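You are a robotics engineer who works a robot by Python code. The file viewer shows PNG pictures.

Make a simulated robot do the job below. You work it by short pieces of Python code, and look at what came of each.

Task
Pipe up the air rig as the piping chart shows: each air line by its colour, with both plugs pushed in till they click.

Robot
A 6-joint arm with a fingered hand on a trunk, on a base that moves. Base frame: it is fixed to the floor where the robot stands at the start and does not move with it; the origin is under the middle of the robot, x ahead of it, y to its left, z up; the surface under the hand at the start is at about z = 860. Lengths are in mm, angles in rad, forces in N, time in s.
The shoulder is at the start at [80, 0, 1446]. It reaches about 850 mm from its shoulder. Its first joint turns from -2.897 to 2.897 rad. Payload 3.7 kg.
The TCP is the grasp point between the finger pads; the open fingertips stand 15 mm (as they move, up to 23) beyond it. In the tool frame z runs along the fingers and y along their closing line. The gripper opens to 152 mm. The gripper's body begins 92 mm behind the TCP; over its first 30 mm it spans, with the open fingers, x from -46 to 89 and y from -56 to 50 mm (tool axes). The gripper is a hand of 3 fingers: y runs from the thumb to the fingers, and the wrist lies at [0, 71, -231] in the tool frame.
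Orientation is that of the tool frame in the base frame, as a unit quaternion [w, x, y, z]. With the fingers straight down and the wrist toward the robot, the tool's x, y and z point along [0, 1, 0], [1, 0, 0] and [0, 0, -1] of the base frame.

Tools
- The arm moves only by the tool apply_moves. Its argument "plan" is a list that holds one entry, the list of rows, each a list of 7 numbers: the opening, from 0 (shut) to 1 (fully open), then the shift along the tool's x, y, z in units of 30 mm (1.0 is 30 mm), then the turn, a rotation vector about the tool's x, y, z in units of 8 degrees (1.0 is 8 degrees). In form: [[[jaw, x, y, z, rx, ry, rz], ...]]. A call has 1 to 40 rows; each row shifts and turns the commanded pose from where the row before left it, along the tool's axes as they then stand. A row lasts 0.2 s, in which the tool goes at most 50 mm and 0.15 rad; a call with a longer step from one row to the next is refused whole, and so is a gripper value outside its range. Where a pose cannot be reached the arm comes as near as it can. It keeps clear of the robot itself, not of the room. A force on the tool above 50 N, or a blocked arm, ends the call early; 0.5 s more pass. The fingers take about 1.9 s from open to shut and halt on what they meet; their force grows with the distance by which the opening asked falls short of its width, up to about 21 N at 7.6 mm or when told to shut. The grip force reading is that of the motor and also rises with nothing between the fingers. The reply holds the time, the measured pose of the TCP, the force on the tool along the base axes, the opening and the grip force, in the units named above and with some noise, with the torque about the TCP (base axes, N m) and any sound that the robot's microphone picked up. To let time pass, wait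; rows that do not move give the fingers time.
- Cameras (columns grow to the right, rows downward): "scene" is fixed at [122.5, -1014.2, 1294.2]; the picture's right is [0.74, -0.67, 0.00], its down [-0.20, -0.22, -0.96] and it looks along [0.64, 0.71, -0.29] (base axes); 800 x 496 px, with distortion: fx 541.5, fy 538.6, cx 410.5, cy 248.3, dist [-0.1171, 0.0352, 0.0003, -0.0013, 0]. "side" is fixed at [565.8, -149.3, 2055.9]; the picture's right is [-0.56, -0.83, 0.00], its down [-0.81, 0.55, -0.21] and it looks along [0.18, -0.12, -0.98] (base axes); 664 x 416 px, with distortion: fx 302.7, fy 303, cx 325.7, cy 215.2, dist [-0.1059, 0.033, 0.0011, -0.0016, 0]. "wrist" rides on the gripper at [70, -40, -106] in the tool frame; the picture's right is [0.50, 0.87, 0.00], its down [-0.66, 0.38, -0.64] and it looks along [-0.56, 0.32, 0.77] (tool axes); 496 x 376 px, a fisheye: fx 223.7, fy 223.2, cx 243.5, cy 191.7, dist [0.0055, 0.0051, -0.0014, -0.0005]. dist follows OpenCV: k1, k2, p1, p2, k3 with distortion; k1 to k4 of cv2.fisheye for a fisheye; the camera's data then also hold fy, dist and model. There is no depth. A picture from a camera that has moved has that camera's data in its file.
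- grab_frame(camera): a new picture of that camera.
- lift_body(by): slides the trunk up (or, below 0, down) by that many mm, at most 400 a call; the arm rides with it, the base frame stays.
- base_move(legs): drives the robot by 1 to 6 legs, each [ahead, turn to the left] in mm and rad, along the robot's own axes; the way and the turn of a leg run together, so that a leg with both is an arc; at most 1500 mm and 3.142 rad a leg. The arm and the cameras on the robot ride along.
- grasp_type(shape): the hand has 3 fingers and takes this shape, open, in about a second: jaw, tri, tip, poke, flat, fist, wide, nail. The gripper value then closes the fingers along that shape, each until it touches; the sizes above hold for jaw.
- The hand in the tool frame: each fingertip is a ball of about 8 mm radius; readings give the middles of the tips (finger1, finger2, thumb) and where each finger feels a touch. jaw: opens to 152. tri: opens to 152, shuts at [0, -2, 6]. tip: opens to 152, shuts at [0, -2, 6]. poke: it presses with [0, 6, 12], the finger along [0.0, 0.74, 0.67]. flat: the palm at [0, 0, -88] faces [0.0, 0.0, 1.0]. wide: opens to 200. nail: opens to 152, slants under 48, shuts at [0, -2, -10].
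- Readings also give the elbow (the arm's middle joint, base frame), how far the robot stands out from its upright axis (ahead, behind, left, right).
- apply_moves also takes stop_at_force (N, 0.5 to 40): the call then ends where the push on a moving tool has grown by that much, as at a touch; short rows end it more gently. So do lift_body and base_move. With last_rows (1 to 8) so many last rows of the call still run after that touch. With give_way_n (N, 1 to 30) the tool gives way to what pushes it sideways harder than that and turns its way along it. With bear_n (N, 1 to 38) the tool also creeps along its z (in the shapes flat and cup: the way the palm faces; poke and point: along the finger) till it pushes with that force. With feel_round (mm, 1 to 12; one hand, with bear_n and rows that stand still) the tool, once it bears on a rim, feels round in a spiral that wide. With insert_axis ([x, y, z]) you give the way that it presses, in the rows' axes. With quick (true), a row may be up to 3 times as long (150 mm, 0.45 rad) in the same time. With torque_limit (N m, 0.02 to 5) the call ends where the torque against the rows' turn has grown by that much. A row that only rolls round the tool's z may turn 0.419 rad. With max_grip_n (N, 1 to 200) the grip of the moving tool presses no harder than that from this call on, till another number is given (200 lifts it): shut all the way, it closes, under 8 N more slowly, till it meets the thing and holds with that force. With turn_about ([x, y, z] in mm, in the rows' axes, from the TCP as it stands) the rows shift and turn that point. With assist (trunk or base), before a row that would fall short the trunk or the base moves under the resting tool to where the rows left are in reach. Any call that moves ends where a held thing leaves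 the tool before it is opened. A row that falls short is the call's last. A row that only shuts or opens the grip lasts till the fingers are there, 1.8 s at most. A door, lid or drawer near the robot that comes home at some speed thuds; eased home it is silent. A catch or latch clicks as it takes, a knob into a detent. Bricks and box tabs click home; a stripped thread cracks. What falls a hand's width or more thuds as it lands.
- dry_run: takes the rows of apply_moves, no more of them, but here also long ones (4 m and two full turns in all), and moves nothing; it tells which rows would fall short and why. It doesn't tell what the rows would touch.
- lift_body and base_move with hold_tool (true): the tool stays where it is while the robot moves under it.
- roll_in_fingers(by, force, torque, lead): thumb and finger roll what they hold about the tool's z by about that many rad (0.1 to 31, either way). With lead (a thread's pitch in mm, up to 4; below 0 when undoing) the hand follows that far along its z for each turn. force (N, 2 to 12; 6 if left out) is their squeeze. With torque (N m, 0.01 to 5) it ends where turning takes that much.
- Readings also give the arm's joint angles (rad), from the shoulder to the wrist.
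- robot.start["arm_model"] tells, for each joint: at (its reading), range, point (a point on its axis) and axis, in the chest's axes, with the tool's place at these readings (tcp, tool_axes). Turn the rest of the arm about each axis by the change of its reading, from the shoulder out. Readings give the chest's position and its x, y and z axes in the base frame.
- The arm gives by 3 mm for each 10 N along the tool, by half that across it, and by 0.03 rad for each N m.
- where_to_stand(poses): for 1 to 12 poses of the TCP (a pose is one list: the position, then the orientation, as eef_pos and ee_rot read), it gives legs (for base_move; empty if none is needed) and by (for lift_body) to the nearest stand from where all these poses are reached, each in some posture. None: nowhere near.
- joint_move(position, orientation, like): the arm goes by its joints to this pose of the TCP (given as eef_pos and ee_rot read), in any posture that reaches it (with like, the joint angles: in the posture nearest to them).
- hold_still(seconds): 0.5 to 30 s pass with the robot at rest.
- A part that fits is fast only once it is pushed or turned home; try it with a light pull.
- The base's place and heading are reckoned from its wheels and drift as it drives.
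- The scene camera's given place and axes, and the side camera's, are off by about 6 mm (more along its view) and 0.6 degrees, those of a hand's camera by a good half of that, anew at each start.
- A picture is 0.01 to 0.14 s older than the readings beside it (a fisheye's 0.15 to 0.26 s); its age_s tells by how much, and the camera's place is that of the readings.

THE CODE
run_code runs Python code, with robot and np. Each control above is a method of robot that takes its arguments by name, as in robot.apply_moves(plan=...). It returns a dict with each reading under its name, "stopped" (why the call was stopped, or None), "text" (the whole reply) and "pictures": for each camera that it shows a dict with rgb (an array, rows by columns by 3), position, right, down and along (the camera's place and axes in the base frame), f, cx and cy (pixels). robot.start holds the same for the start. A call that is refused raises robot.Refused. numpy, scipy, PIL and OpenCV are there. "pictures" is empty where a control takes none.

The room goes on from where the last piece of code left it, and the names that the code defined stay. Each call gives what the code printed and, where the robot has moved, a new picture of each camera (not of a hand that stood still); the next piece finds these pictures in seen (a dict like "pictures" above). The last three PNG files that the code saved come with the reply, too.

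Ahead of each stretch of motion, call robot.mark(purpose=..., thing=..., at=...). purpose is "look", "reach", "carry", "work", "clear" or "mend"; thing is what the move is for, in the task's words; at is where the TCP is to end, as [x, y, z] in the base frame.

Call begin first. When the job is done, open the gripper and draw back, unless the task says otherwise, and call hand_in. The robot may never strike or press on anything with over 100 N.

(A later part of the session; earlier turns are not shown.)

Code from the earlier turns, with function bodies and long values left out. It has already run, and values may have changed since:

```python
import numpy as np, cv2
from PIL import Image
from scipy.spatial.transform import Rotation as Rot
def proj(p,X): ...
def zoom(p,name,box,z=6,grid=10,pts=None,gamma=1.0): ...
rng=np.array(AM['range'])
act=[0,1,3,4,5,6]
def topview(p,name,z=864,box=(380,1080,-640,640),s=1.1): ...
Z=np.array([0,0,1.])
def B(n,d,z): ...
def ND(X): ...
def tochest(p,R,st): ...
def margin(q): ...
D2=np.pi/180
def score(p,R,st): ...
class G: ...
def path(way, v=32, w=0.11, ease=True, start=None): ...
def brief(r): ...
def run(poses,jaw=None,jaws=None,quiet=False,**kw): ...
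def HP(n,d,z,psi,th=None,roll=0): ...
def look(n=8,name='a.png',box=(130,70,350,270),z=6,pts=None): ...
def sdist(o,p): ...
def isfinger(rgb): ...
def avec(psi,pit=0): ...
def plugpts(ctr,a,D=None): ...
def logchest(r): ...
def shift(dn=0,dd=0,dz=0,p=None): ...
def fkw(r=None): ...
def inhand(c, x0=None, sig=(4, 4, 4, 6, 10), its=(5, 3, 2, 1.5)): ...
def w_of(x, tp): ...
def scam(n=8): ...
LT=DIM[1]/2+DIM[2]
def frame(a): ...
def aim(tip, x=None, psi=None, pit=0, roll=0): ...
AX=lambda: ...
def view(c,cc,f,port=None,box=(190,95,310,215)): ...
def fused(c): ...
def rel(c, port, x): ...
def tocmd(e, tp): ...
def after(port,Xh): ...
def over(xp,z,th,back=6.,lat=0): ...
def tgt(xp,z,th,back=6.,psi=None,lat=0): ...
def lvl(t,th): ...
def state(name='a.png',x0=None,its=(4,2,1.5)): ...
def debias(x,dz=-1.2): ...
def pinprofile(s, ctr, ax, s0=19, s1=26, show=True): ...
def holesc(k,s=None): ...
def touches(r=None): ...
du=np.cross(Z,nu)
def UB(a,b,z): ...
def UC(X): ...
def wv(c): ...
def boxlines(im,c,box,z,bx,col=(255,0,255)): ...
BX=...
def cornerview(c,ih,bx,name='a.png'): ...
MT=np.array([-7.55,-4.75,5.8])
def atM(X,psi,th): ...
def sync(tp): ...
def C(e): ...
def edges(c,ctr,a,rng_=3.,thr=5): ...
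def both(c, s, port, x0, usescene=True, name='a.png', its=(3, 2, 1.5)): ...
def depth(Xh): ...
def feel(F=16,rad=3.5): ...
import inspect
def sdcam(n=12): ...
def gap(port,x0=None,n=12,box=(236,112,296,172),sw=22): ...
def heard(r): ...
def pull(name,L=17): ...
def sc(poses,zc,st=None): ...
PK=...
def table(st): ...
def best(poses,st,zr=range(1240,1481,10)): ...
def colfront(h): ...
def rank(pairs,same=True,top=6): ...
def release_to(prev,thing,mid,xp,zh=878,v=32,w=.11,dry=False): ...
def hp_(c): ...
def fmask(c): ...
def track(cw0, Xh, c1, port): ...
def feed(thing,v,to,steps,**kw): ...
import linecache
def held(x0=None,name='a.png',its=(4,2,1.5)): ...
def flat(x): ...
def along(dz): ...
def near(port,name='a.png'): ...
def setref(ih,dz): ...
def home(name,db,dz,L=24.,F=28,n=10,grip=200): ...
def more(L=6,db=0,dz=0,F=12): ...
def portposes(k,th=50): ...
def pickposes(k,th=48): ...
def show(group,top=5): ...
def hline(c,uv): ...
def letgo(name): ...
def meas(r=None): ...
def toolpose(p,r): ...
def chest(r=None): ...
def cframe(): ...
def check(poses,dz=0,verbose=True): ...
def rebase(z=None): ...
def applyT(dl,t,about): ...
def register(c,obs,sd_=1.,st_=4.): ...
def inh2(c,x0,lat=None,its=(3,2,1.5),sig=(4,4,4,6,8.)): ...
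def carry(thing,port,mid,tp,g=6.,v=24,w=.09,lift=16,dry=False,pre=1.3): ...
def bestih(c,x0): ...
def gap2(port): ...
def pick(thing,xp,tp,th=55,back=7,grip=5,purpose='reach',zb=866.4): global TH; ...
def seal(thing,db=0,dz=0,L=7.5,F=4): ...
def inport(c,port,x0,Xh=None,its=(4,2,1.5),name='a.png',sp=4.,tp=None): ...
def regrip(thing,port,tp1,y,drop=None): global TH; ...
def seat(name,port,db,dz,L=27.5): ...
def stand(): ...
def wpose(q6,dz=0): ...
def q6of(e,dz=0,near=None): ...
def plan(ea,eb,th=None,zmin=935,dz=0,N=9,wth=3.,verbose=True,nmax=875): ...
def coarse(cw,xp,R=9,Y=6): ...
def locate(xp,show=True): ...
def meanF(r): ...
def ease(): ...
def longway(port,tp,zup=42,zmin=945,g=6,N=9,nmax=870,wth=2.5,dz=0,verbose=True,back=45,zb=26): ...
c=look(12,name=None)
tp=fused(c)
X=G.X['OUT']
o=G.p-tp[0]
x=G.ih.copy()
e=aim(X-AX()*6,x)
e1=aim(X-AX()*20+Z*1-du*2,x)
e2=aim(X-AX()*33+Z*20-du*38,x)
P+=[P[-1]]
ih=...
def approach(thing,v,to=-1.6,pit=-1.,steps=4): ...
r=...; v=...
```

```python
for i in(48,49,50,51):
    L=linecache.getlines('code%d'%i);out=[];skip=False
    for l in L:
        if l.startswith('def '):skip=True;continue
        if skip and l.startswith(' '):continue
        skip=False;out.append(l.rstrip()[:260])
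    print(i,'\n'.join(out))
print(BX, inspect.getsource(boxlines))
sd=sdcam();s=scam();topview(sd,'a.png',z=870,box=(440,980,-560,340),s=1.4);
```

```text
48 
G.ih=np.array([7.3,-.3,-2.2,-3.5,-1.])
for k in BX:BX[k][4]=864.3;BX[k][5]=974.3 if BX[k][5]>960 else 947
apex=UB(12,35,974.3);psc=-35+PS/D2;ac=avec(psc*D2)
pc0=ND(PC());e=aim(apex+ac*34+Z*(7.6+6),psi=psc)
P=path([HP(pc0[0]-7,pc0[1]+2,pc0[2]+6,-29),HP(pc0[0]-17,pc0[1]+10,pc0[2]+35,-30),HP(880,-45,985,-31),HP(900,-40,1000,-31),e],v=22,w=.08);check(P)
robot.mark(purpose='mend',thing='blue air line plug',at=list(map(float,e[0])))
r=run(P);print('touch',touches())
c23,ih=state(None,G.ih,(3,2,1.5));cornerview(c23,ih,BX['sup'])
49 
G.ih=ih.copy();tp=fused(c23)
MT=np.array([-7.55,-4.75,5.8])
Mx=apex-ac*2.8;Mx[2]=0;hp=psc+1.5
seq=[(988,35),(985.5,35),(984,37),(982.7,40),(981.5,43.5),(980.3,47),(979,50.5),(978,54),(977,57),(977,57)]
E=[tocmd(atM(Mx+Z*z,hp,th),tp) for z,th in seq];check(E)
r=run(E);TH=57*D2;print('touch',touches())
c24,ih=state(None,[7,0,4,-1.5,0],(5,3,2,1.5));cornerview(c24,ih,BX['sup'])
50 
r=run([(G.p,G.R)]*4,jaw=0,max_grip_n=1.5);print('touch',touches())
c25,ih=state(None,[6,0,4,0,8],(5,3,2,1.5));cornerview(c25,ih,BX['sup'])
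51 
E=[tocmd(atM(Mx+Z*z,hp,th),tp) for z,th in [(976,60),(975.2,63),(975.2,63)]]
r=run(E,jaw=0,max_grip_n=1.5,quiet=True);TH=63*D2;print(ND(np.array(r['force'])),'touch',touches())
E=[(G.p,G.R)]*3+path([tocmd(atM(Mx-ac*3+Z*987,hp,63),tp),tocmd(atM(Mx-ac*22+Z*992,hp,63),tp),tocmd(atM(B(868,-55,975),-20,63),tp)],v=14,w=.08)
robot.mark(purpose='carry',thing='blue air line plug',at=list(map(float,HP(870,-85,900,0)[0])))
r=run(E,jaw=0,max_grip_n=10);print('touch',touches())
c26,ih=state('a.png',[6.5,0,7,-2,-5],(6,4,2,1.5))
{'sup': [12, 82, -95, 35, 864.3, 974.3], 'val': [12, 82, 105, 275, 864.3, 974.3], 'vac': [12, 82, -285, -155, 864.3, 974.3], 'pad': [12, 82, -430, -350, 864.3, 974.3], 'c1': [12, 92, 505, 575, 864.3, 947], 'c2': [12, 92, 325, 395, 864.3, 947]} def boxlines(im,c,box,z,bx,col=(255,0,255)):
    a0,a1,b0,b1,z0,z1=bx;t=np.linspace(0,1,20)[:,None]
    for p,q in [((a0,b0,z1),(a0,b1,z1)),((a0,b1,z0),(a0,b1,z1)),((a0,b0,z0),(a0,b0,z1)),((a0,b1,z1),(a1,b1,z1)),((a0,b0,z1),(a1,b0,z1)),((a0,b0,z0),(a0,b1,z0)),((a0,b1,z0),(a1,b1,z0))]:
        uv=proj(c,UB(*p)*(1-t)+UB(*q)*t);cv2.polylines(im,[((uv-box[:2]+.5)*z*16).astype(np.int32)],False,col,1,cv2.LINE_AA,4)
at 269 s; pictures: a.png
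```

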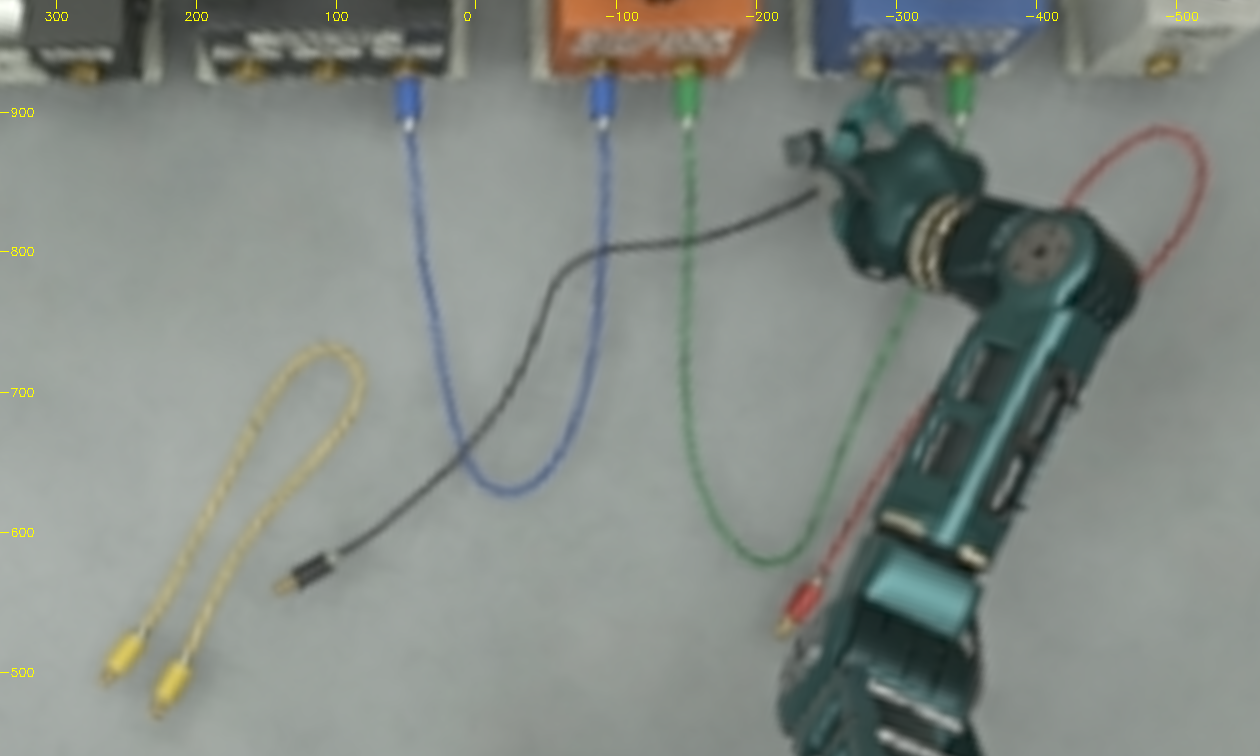

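```python
import inspect
names=[k for k,v in globals().items() if inspect.isfunction(v)]
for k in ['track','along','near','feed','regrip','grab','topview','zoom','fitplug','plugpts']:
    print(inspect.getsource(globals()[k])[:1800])
s=scam(6);sd=sdcam(8)
Image.fromarray(cv2.resize(s['rgbf'].clip(0,255).astype(np.uint8),None,fx=1.8,fy=1.8,interpolation=cv2.INTER_CUBIC)).save('a.png')
topview(sd,'b.png');topview(s,'c.png')
```

```text
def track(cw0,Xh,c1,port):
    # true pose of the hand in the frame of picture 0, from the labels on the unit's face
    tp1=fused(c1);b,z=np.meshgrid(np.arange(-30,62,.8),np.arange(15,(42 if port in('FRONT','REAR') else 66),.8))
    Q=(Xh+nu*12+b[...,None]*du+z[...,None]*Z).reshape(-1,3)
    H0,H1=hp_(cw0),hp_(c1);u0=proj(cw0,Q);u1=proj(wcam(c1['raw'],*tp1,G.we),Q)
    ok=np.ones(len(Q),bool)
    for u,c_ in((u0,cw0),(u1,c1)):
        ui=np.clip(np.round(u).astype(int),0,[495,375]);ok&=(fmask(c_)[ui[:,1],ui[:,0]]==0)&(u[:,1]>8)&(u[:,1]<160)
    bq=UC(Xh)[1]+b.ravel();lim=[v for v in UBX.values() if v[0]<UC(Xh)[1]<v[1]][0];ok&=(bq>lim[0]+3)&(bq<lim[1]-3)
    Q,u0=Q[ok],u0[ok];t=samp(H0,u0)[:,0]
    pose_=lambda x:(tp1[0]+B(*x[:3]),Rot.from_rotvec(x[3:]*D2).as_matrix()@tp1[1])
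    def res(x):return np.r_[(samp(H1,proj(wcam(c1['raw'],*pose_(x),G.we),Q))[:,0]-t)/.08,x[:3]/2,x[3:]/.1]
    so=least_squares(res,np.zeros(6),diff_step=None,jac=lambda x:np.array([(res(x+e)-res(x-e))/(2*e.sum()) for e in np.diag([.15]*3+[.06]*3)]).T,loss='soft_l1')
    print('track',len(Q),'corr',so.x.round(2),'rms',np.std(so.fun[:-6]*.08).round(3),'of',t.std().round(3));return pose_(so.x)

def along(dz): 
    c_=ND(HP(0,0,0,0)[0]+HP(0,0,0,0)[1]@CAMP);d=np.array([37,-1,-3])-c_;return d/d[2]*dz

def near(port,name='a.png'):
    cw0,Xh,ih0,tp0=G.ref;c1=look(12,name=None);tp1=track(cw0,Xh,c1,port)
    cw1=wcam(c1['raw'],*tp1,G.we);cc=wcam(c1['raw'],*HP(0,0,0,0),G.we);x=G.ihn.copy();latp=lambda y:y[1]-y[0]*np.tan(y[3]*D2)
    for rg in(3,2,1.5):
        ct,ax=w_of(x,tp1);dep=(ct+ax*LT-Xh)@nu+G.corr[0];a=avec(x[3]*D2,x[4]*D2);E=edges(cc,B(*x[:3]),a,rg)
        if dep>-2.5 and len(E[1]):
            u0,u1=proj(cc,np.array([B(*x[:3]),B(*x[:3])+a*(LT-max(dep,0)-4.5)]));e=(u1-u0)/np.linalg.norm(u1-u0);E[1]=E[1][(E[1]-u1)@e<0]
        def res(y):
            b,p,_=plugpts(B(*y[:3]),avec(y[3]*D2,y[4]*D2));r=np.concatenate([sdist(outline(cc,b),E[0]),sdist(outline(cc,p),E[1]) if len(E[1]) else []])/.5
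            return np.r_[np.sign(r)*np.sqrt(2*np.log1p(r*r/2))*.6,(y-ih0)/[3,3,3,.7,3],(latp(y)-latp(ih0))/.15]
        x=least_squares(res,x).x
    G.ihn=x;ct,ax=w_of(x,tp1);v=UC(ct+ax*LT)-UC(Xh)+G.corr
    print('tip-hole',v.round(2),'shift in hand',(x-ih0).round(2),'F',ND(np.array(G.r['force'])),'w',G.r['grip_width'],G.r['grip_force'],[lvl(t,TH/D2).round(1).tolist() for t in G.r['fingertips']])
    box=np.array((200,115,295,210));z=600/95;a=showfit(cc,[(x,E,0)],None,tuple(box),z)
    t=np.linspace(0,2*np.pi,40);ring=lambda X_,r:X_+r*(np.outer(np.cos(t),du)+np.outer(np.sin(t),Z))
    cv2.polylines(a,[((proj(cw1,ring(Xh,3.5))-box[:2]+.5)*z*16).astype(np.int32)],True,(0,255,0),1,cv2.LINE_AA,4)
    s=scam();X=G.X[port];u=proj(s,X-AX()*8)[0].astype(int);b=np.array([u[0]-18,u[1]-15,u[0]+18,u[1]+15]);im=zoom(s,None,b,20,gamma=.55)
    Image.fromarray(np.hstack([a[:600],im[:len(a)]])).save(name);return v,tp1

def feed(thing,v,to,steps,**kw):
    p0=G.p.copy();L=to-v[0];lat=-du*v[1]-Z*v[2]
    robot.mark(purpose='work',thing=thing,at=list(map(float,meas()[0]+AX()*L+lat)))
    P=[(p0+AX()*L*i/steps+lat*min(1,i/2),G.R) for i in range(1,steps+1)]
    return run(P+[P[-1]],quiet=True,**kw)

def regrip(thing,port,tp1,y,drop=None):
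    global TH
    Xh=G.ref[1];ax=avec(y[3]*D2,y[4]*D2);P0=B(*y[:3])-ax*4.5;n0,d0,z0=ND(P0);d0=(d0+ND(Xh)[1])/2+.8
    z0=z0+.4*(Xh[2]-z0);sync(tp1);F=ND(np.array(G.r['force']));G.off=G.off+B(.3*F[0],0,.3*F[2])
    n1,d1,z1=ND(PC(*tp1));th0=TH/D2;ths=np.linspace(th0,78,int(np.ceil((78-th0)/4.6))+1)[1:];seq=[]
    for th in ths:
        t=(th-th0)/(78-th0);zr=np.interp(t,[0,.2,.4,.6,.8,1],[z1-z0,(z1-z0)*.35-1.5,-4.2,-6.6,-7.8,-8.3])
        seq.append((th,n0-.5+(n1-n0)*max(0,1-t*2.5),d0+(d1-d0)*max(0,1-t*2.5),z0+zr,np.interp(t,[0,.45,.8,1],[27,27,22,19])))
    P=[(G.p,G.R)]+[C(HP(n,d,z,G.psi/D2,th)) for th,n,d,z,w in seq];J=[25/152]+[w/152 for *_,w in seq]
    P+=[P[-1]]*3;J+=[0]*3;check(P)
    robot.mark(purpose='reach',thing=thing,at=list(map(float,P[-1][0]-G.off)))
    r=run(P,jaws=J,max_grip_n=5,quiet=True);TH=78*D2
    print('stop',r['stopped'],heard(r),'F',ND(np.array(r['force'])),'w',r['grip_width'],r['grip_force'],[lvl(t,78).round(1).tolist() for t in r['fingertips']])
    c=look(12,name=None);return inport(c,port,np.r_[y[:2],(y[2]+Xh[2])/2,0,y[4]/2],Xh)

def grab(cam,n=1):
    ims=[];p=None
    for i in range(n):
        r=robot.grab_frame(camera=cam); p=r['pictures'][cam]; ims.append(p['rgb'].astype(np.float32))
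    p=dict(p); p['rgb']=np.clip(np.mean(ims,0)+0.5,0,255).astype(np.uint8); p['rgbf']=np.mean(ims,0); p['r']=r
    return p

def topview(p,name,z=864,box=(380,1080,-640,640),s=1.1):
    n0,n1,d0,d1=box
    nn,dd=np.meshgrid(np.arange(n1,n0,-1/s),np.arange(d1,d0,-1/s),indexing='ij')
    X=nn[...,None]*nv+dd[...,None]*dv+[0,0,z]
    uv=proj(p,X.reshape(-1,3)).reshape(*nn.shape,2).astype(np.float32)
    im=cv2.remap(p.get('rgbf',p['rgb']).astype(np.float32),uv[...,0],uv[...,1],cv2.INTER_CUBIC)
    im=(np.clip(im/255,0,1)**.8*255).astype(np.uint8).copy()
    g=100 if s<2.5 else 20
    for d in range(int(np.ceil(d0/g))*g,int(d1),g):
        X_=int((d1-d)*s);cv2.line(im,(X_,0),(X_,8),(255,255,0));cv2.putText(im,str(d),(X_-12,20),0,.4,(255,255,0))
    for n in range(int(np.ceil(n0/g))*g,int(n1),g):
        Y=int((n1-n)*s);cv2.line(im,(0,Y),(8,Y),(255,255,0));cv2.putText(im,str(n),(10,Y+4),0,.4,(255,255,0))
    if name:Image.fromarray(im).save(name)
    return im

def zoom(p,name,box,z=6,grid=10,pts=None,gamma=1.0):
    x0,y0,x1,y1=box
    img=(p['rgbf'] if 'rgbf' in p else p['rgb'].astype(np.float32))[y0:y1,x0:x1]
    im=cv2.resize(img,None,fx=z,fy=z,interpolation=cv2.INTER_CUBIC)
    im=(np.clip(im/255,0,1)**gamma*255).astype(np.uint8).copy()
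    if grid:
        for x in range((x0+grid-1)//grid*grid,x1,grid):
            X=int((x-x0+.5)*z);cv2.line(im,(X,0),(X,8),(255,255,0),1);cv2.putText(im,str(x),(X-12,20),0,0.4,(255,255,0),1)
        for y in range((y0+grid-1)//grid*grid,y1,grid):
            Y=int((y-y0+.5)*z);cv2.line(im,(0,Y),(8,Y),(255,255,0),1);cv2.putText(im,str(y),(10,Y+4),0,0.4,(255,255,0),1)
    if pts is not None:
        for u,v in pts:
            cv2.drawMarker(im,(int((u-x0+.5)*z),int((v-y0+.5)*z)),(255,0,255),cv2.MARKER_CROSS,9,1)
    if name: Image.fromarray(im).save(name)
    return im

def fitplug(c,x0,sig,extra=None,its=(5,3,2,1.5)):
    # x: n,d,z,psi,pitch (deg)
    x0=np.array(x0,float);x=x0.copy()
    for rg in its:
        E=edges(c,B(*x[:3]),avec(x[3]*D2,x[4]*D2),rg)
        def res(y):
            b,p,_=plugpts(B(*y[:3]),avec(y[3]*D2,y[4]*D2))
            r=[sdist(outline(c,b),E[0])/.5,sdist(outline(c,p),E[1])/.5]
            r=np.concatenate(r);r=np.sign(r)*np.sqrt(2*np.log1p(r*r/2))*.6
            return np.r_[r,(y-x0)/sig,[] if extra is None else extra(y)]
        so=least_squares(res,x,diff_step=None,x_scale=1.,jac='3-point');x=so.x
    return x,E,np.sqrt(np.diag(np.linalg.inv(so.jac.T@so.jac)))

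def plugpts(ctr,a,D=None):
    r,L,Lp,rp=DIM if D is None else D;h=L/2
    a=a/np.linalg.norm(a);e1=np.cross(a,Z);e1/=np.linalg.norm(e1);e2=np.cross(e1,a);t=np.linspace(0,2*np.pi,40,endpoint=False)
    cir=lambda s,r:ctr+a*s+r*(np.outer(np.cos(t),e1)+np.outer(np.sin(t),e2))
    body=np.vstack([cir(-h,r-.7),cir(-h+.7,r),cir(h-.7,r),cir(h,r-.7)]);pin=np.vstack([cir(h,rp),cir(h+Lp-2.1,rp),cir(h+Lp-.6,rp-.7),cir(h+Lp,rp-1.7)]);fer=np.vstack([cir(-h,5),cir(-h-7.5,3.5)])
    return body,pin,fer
at 269 s; pictures: a.png, b.png, c.png
```

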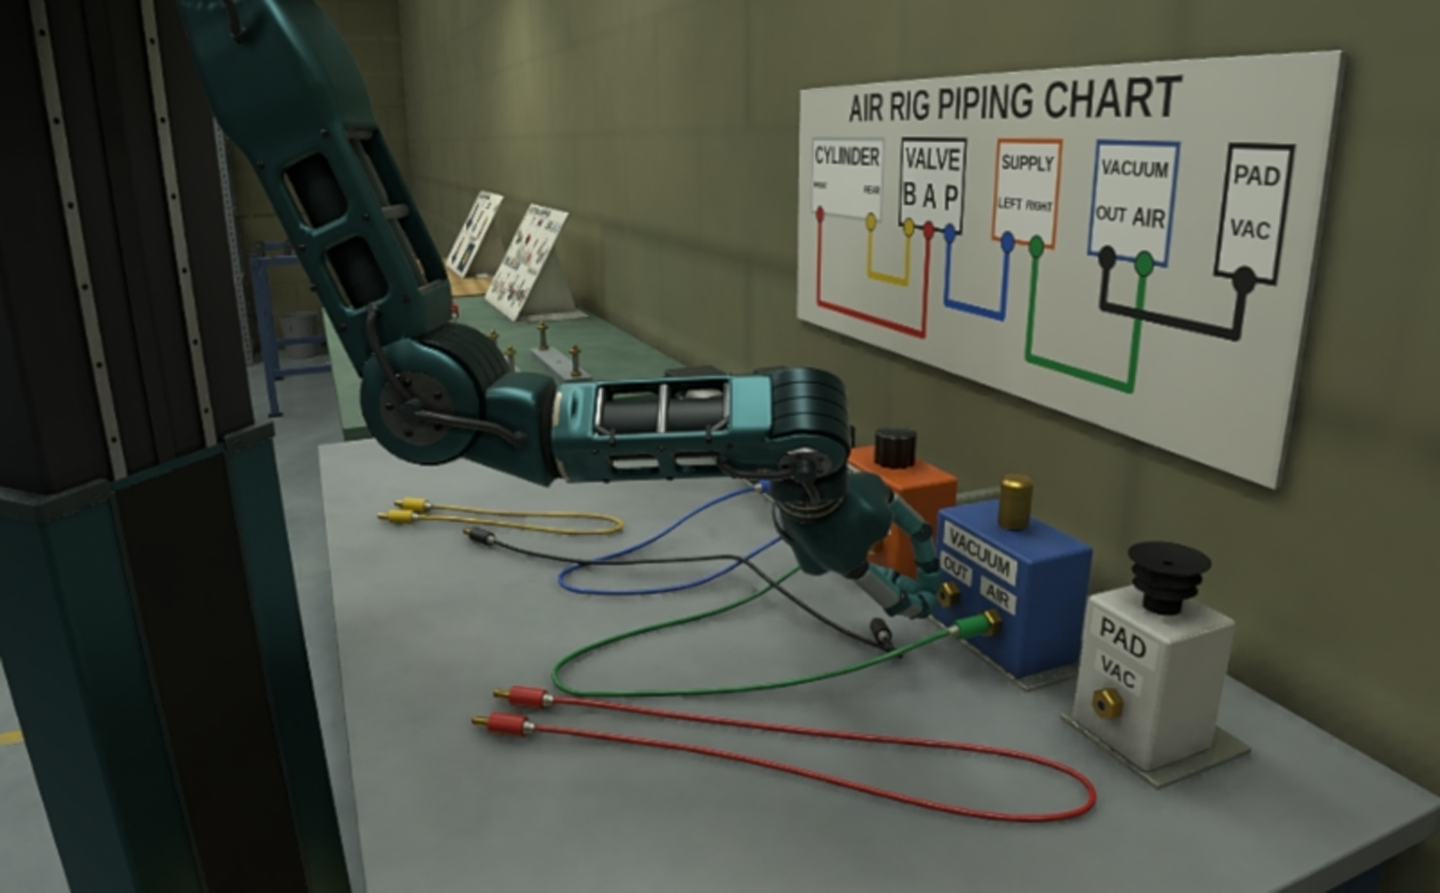

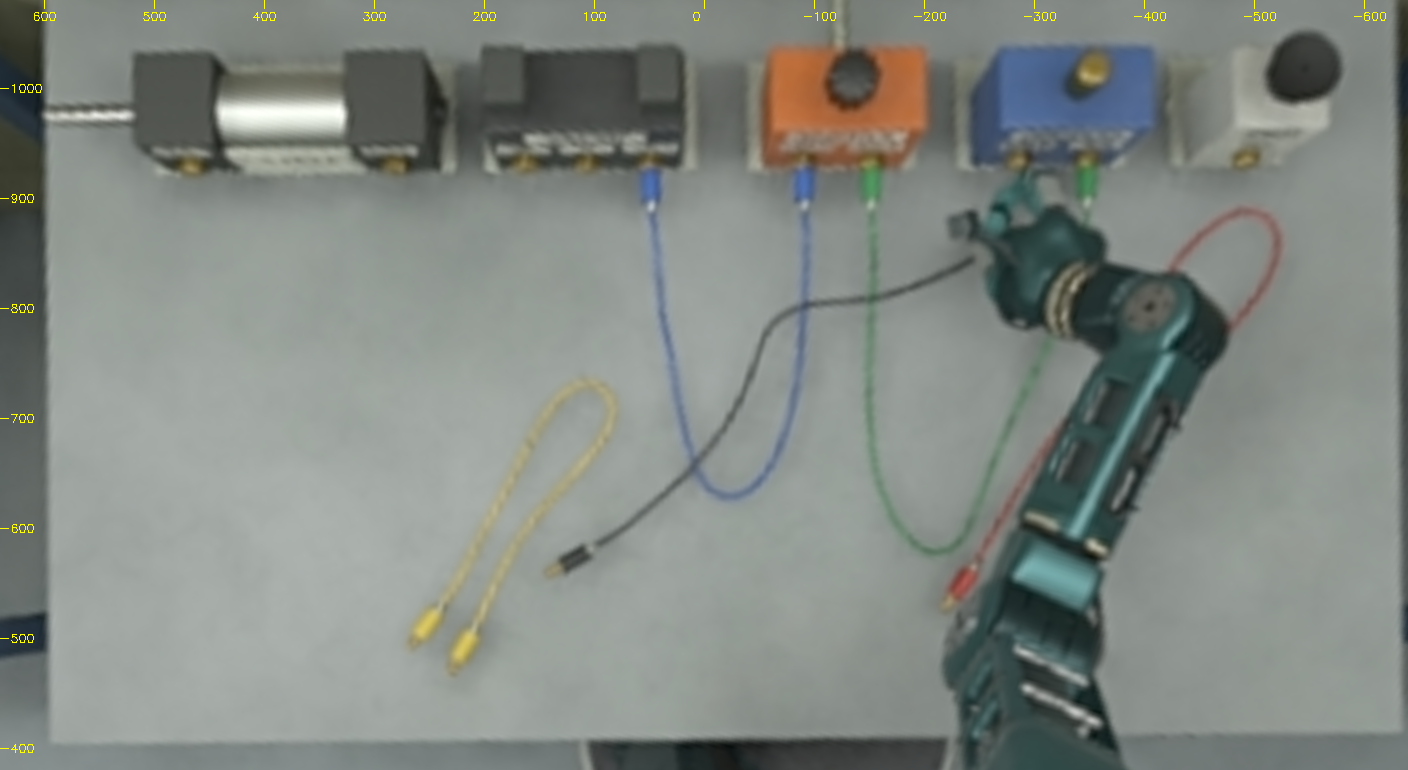

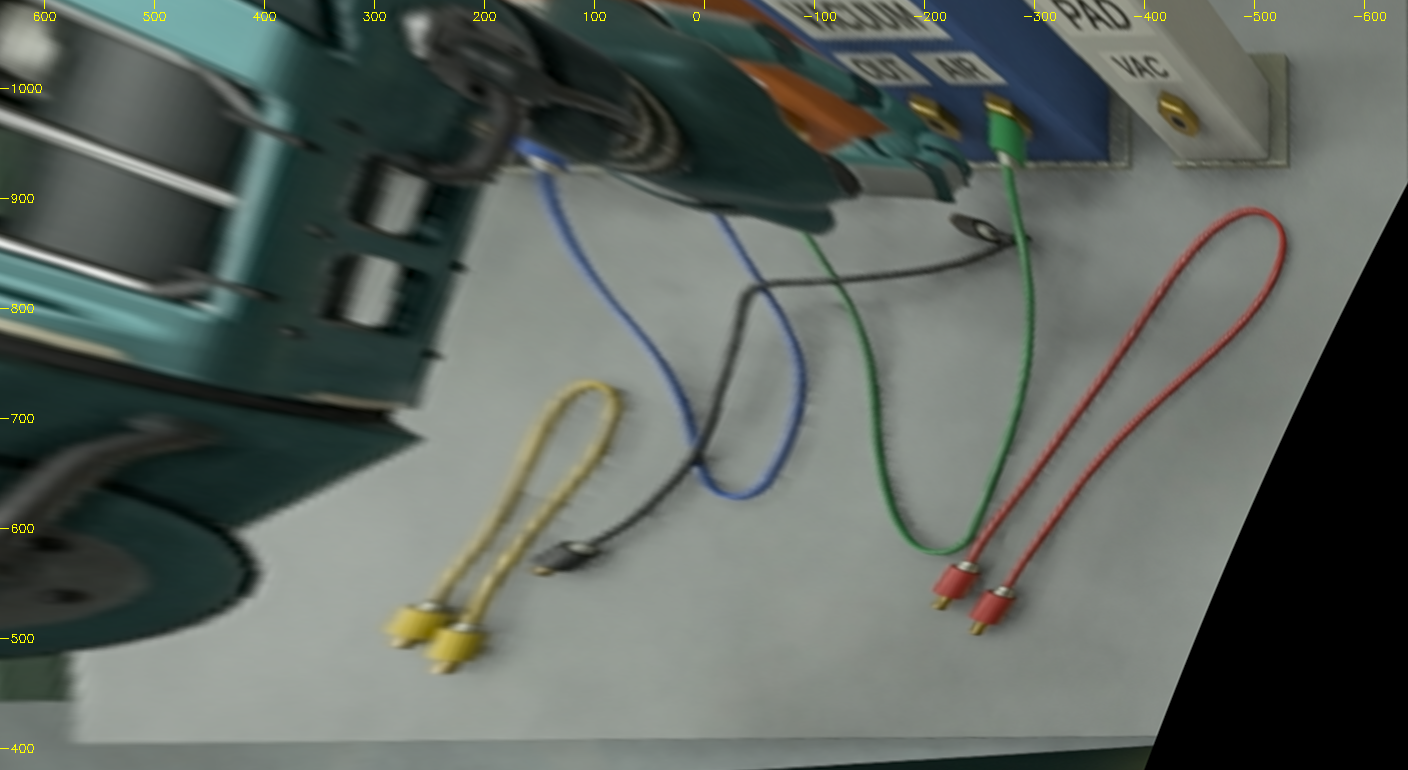

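```python
print(G.r['text'][:1500])
st=stand();print(st)
PK['kN']=(571,118,120)
for zc in range(1300,1501,20):
    print(zc,[round(sc(pickposes('kN',t),zc,st),2) for t in(42,48,52,55)],'VAC',[round(sc([e],zc,st),2) for e in portposes('VAC',55)],'OUT',[round(sc([e],zc,st),2) for e in portposes('OUT',55)],'kF',round(sc([tgt([845,-255,0,70],867,55,6.5)],zc,st),2))
a=topview(sd,None,z=G.zp,box=(520,620,60,180),s=6);b=topview(s,None,z=G.zp,box=(520,620,60,180),s=6)
Image.fromarray(np.hstack([a,b])).save('a.png')
```

```text
t: 268.7
eef_pos: [762.3, -534.4, 919.0]
ee_rot: [0.165, 0.914, 0.082, 0.361]
force: [-0.5, -0.5, 0.1]
wrist_torque: [0.01, 0.01, -0.02]
grip_width: 1.7
grip_force: 0.0
shape: jaw
fingertips: [[4.8, 2.6, 7.6], [-10.0, 5.5, 5.9], [0.3, -11.2, 7.5]]
joint angles: [-0.304, 0.243, 0.0, 1.386, 0.707, -1.539, 0.377]
elbow: [415.0, -359.6, 1124.0]
joints allow a turn about the tool's z of: [2.269, -3.665]
trunk travel left (down, up): [-806.0, 34.0]
robot x, y, heading: [292.9, -210.2, -1.074]
stands out: [530.0, 268.0, 304.0, 304.0]
chest position: [295.8, -208.6, 1446.7]
chest axes: [[0.4742, -0.8804, 0.0], [0.8804, 0.4742, 0.0], [0.0, 0.0, 1.0]]
stopped in row 5: the held thing left the tool; the commanded pose is now the measured one
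[np.float64(346.21087125421053), np.float64(-105.3334290910101), np.float64(-0.7709455479501554)]
1300 [np.float64(-0.59), np.float64(-0.55), np.float64(-0.52), np.float64(-0.5)] VAC [np.float64(0.12), np.float64(0.37), np.float64(0.37)] OUT [np.float64(0.18), np.float64(0.11), np.float64(0.15)] kF -0.26
1320 [np.float64(-0.53), np.float64(-0.49), np.float64(-0.47), np.float64(-0.45)] VAC [np.float64(0.16), np.float64(0.36), np.float64(0.29)] OUT [np.float64(0.23), np.float64(0.31), np.float64(0.35)] kF -0.17
1340 [np.float64(-0.47), np.float64(-0.43), np.float64(-0.41), np.float64(-0.39)] VAC [np.float64(0.22), np.float64(0.27), np.float64(0.19)] OUT [np.float64(0.28), np.float64(0.51), np.float64(0.55)] kF -0.05
1360 [np.float64(-0.4), np.float64(-0.37), np.float64(-0.35), np.float64(-0.33)] VAC [np.float64(0.27), np.float64(0.16), np.float64(0.04)] OUT [np.float64(0.33), np.float64(0.7), np.float64(0.7)] kF -9
1380 [np.float64(-0.34), np.float64(-0.31), np.float64(-0.28), np.float64(-0.27)] VAC [np.float64(0.3), np.float64(-0.04), -9] OUT [np.float64(0.39), np.float64(0.68), np.float64(0.63)] kF -9
1400 [np.float64(-0.27), np.float64(-0.24), np.float64(-0.22), np.float64(-0.2)] VAC [np.float64(0.21), -9, -9] OUT [np.float64(0.44), np.float64(0.61), np.float64(0.56)] kF -9
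1420 [np.float64(-0.2), np.float64(-0.17), np.float64(-0.15), np.float64(-0.14)] VAC [np.float64(0.09), -9, -9] OUT [np.float64(0.49), np.float64(0.54), np.float64(0.48)] kF -9
1440 [np.float64(-0.13), np.float64(-0.1), np.float64(-0.08), np.float64(-0.06)] VAC [-9, -9, -9] OUT [np.float64(0.55), np.float64(0.45), np.float64(0.39)] kF -9
1460 [np.float64(-0.05), np.float64(-0.02), np.float64(-0.0), np.float64(0.01)] VAC [-9, -9, -9] OUT [np.float64(0.59), np.float64(0.35), np.float64(0.28)] kF -9
1480 [np.float64(0.02), np.float64(0.06), np.float64(0.08), np.float64(0.1)] VAC [-9, -9, -9] OUT [np.float64(0.52), np.float64(0.22), np.float64(0.13)] kF -9
1500 [np.float64(0.11), np.float64(0.15), np.float64(0.17), np.float64(0.2)] VAC [-9, -9, -9] OUT [np.float64(0.44), np.float64(0.01), -9] kF -9
at 269 s; pictures: a.png
```

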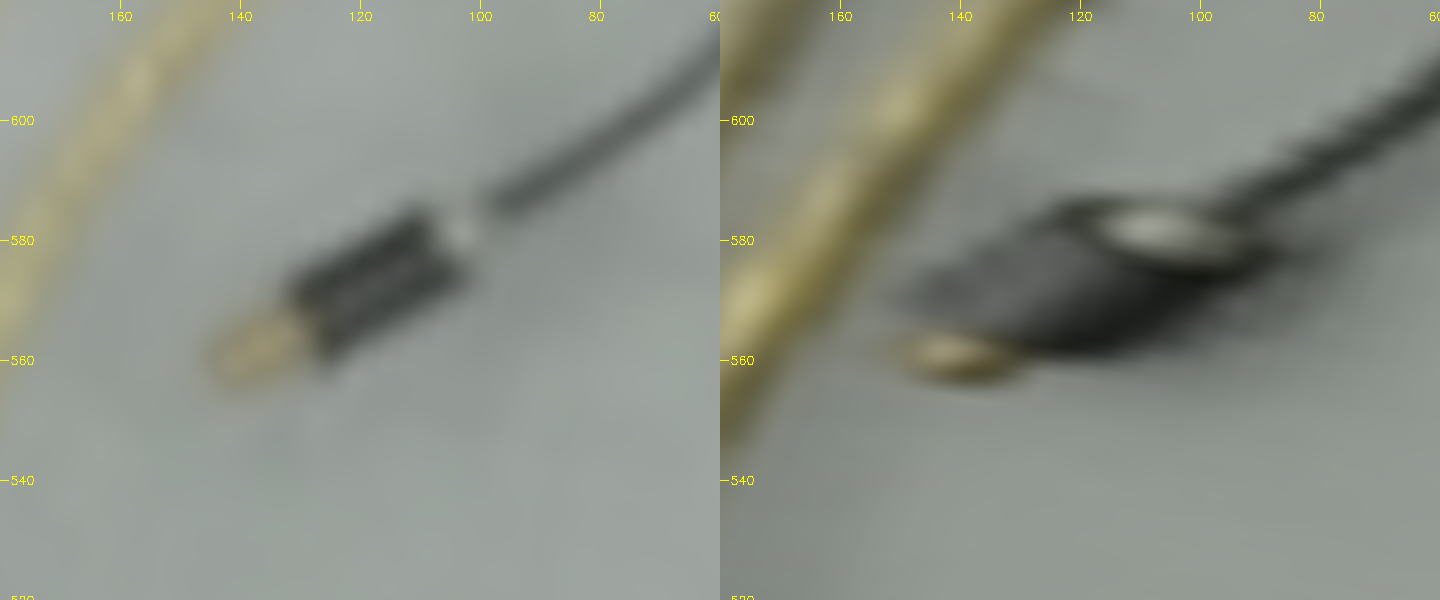

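```python
PK['kN']=(572,118.5,121)
print(rng[act])
for zc in(1446,1480):
  for t in(45,55):
    e=pickposes('kN',t)[0];m,q=score(*e,(st[0],st[1],st[2],zc));print(zc,t,round(m,2),q[act].round(2))
def bestz_(poses,st_,zr=range(1220,1481,20)):
    v=[sc(poses,z,st_) for z in zr];i=int(np.argmax(v));return round(float(v[i]),2),list(zr)[i]
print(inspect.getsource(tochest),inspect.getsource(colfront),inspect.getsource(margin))
kFp=[tgt([845,-255,0,70],867,55,6.5)];kF2=[tgt([845,-255,0,30],867,55,6.5)];kF3=[tgt([845,-255,0,0],867,55,6.5)]
for x in(-120,-60,0,40):
  for dh in(-30,0,30):
    s_=[st[0]+x*np.cos(st[2]),st[1]+x*np.sin(st[2]),st[2]+dh*D2]
    print(x,dh,np.round(s_[:2]),'kN',bestz_(pickposes('kN',55),s_),'VAC',bestz_(portposes('VAC',55),s_),'kF70',bestz_(kFp,s_),'kF30',bestz_(kF2,s_),'kF0',bestz_(kF3,s_),'rL',bestz_(pickposes('rL',42),s_),'rR',bestz_(pickposes('rR',42),s_))
```

```text
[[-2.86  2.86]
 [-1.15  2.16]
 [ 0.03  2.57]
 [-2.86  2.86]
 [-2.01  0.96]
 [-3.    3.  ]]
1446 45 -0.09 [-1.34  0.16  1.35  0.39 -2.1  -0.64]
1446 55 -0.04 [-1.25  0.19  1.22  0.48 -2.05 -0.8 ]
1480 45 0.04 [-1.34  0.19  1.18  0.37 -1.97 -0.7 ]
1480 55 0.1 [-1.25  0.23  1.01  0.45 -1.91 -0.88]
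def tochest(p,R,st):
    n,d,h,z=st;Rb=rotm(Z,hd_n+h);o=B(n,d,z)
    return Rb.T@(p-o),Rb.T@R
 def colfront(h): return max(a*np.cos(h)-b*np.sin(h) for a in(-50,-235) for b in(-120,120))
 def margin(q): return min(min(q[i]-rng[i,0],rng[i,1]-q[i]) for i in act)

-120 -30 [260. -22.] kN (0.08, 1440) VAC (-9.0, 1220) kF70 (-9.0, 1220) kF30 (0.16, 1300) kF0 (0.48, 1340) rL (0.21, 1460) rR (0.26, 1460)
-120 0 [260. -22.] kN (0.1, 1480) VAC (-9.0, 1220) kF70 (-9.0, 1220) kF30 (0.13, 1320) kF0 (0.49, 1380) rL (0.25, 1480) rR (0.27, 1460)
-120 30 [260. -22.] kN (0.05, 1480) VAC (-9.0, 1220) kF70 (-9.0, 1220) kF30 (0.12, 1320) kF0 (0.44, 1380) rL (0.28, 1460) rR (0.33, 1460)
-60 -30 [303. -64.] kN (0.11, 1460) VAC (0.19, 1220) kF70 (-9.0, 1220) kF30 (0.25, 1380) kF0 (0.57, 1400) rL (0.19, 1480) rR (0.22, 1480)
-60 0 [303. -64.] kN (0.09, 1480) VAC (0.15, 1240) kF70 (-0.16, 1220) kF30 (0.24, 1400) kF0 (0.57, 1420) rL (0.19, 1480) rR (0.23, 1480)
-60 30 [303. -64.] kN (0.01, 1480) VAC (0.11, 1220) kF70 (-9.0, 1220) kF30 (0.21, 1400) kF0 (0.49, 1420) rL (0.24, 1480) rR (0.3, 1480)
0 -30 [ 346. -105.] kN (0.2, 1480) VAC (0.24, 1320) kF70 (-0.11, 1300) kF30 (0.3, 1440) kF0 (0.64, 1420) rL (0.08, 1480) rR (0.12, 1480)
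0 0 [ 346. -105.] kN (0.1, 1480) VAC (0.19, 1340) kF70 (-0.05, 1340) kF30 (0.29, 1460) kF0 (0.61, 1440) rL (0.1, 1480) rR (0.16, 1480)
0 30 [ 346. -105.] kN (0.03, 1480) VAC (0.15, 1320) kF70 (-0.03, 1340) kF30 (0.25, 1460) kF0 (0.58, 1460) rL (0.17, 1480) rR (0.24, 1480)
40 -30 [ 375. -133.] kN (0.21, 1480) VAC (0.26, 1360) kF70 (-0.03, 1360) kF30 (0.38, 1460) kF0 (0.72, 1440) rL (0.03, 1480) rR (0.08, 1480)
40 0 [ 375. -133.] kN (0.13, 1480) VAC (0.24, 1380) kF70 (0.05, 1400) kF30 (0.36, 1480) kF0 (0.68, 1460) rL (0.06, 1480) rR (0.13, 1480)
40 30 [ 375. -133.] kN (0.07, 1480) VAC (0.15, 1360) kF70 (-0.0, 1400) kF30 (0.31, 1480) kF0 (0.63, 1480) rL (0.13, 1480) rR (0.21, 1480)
at 269 s; pictures: none, as the robot has not moved
```

```python
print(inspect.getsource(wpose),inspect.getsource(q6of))
xp=np.array([*PK['kN'][:2],G.zp,PK['kN'][2],0.])
ea=(G.p+Z*33+B(-14,0,4),G.R);eb=tgt(xp,889,55,9);ec=tgt(xp,878,55,7.5)
print([round(sc([e],1479,st),2) for e in(ea,eb,ec)])
W=plan(ea,eb,th=None,zmin=930,dz=33,N=7)
P=path([ea]+W+[ec],v=34,w=.12,start=(G.p+Z*33,G.R));o=check(P,dz=33);print(o[:,6].round(2))
```

```text
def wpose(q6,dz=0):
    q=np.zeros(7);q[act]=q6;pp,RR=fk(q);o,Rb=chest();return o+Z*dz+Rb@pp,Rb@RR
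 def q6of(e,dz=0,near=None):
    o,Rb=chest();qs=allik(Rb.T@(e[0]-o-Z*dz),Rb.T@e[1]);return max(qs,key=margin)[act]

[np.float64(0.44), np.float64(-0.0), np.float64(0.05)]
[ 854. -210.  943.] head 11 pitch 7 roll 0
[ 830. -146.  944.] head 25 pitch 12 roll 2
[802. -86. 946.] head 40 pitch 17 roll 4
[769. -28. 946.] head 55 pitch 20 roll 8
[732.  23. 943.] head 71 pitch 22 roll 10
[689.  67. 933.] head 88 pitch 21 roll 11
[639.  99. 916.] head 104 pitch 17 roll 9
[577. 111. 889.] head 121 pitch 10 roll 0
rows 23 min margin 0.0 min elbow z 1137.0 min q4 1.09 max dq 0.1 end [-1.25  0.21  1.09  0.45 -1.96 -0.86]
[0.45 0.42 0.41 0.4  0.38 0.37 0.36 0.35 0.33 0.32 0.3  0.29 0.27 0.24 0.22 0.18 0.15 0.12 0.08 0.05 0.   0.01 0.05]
at 269 s; pictures: none, as the robot has not moved
```

```python
ec=tgt(xp,877,56,7.5);eb=tgt(xp,884,58,11)
robot.mark(purpose='reach',thing='second black plug',at=list(map(float,ec[0])))
r=robot.lift_body(by=33.);G.r=r;brief(r);G.chest[2]+=33;G.p=G.p+Z*33
print('fk-meas',ND(fkw()[0]-meas()[0]))
ea=(G.p+B(-14,4,3),G.R);W=plan(ea,eb,th=None,zmin=930,N=7,verbose=False)
P=path([ea]+W+[ec],v=34,w=.12);o=check(P);print(o[:,6].round(2))
n=len(P)+1;J=[0,0,0]+[25/152]*(n-3)
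r=run(P+[P[-1]],jaws=J)
xp,tp,cw=locate(xp)
```

```text
t 269.8 stop None ND [ 889.51 -274.95  951.3 ] err [ 0.25 -0.13 32.3 ] 0.0 F [0.16 0.16 0.4 ] w 0.0 3.4 tips [[7.0, 2.4, 7.5], [-7.2, 3.9, 7.5], [0.1, -7.9, 6.6]] q [-0.304, 0.244, 0.0, 1.384, 0.707, -1.538, 0.377] chest z 1477.4
fk-meas [-0.65 -0.91  1.65]
rows 23 min margin 0.04 min elbow z 1138.0 min q4 1.07 max dq 0.1 end [-1.24  0.22  1.07  0.46 -1.95 -0.88]
[0.46 0.43 0.41 0.39 0.37 0.35 0.34 0.32 0.31 0.29 0.28 0.26 0.24 0.22 0.2  0.17 0.15 0.12 0.1  0.07 0.04 0.04 0.06]
t 274.8 stop None ND [575.09 115.13 887.2 ] err [-0.52  2.65 -1.24] 0.005 F [ 0.22 -0.03  0.  ] w 24.5 0.0 tips [[17.9, 10.1, 6.7], [-18.4, 9.9, 5.7], [0.0, -20.6, 6.7]] q [-1.241, 0.211, 0.0, 1.077, 0.463, -1.948, -0.873] chest z 1477.3
   > joints allow a turn about the tool's z of: [0.349, -2.094]
plug [573.25 122.18 866.93 121.39  -0.  ] from pinch: ahead 7.9 left -4.6 up -8.7
at 275 s; pictures: scene, wrist, side, a.png
```

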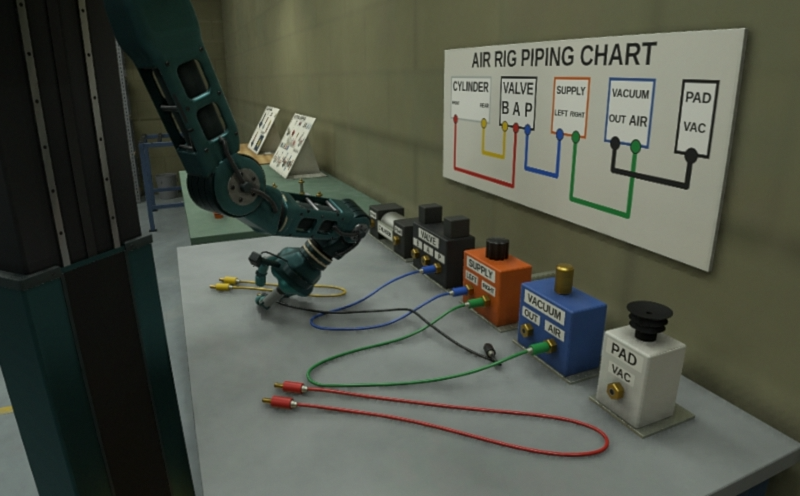

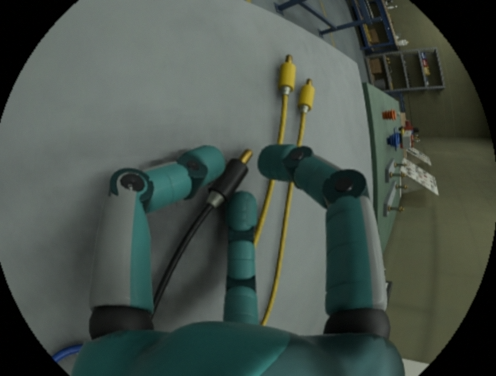

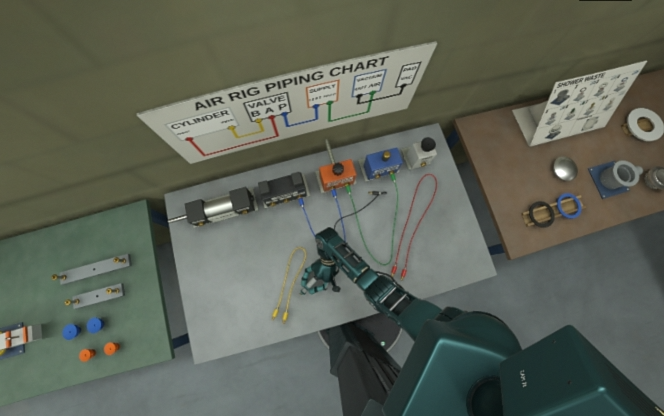

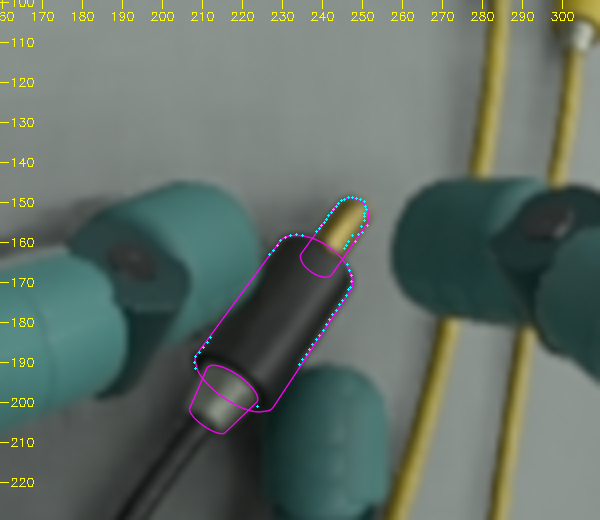

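```python
G.chest[2]=1477.7
xp,tp,cw=locate(xp,show=False)
ih,tp=pick('second black plug',xp,tp,th=55,back=7,grip=5,zb=866.4)
```

```text
plug [573.28 121.39 866.92 122.31  -0.  ] from pinch: ahead 7.2 left -4.3 up -8.0
stop None ['mean force: [-0.6, 0.16, 2.45]'] w 14.4 5.0 q [-1.25, 0.255, 0.0, 0.991, 0.435, -1.916, -0.902]
ref [578.32 114.09 867.95] in hand [ 8.38 -1.36 -1.33 -1.52  1.03] +- [0.54 0.29 0.46 0.75 1.25] -> axis z 866.65 pitch 1.2 tips [[8.9, -0.2, 14.6], [1.0, -13.6, 1.9], [0.5, 13.4, 2.7]] touch [[11.5, 0.8, 7.8], [1.2, -8.6, 0.5], [0.5, 7.6, 0.7]]
at 277 s; pictures: scene, wrist, side, a.png
```

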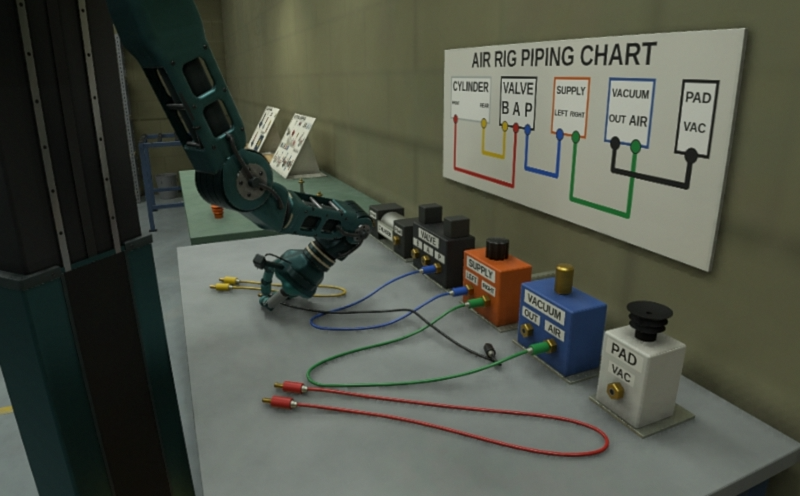

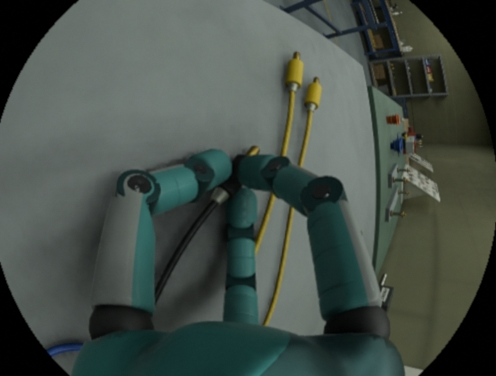

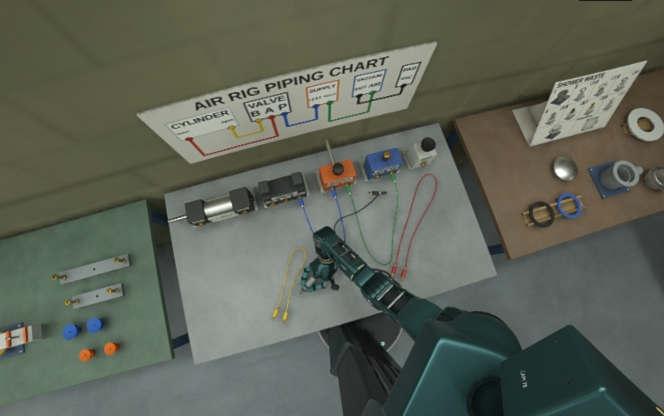

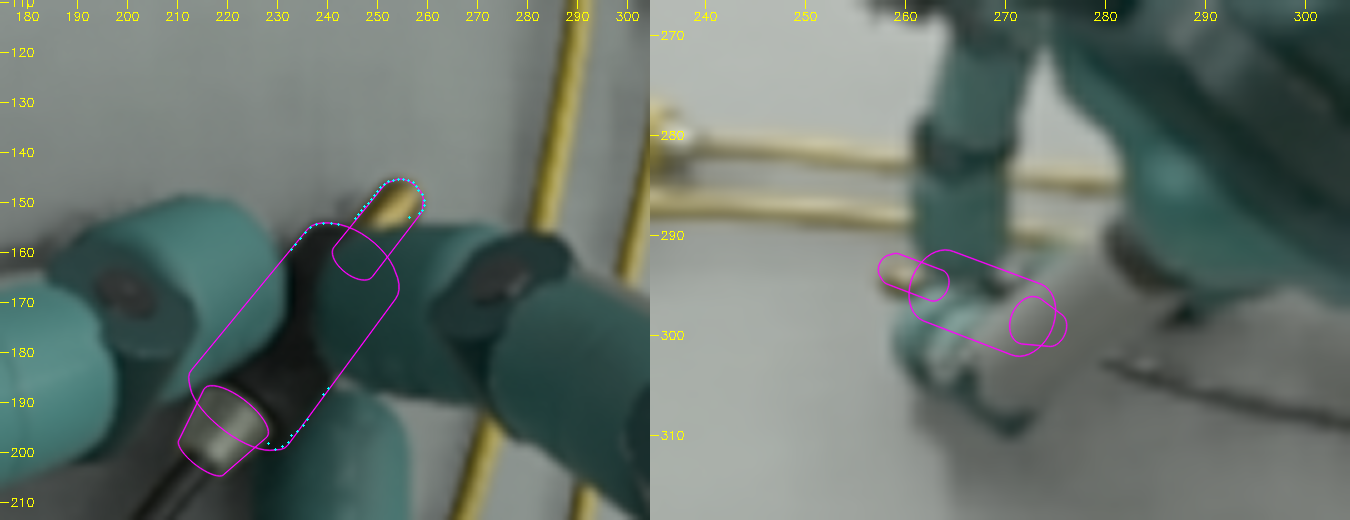

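```python
s=scam(10);sd=sdcam(12)
a=topview(sd,None,z=G.zp,box=(760,920,-380,-160),s=3.5)
u=proj(s,B(850,-270,870))[0].astype(int);b=zoom(s,None,(u[0]-35,u[1]-22,u[0]+35,u[1]+18),14,gamma=.7)
Image.fromarray(np.hstack([a[:560],b[:560]])).save('a.png')
apex=UB(12,-285,974.3);print(ND(apex),MT)
hp=G.psi/D2+40;ac=avec(hp*D2);Mx=apex-ac*2.8;Mx[2]=0
for zc in range(1320,1481,20):
    print(zc,'corner',[round(float(sc([atM(Mx+Z*z,hp,t)],zc,st)),2) for z,t in((988,35),(979,50),(975,63))],'mid',[round(float(sc([HP(n,d,z,h,55)],zc,st)),2) for n,d,z,h in((780,-200,950,40),(800,-300,950,20),(820,-400,945,10),(840,-470,925,0))])
```

```text
[ 931.38 -370.91  974.3 ] [-7.55 -4.75  5.8 ]
1320 corner [-0.21, -0.14, -0.03] mid [-0.41, -0.28, -0.18, 0.0]
1340 corner [-0.13, -0.07, -9.0] mid [-0.37, -0.24, -0.14, 0.05]
1360 corner [-0.07, -0.07, -9.0] mid [-0.33, -0.2, -0.1, 0.1]
1380 corner [-9.0, -9.0, -9.0] mid [-0.29, -0.15, -0.05, 0.15]
1400 corner [-9.0, -9.0, -9.0] mid [-0.24, -0.11, -0.0, 0.2]
1420 corner [-9.0, -9.0, -9.0] mid [-0.19, -0.06, 0.05, 0.26]
1440 corner [-9.0, -9.0, -9.0] mid [-0.13, -0.01, 0.11, 0.33]
1460 corner [-9.0, -9.0, -9.0] mid [-0.08, 0.05, 0.16, 0.25]
1480 corner [-9.0, -9.0, -9.0] mid [-0.02, 0.1, 0.23, 0.12]
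at 277 s; pictures: a.png
```

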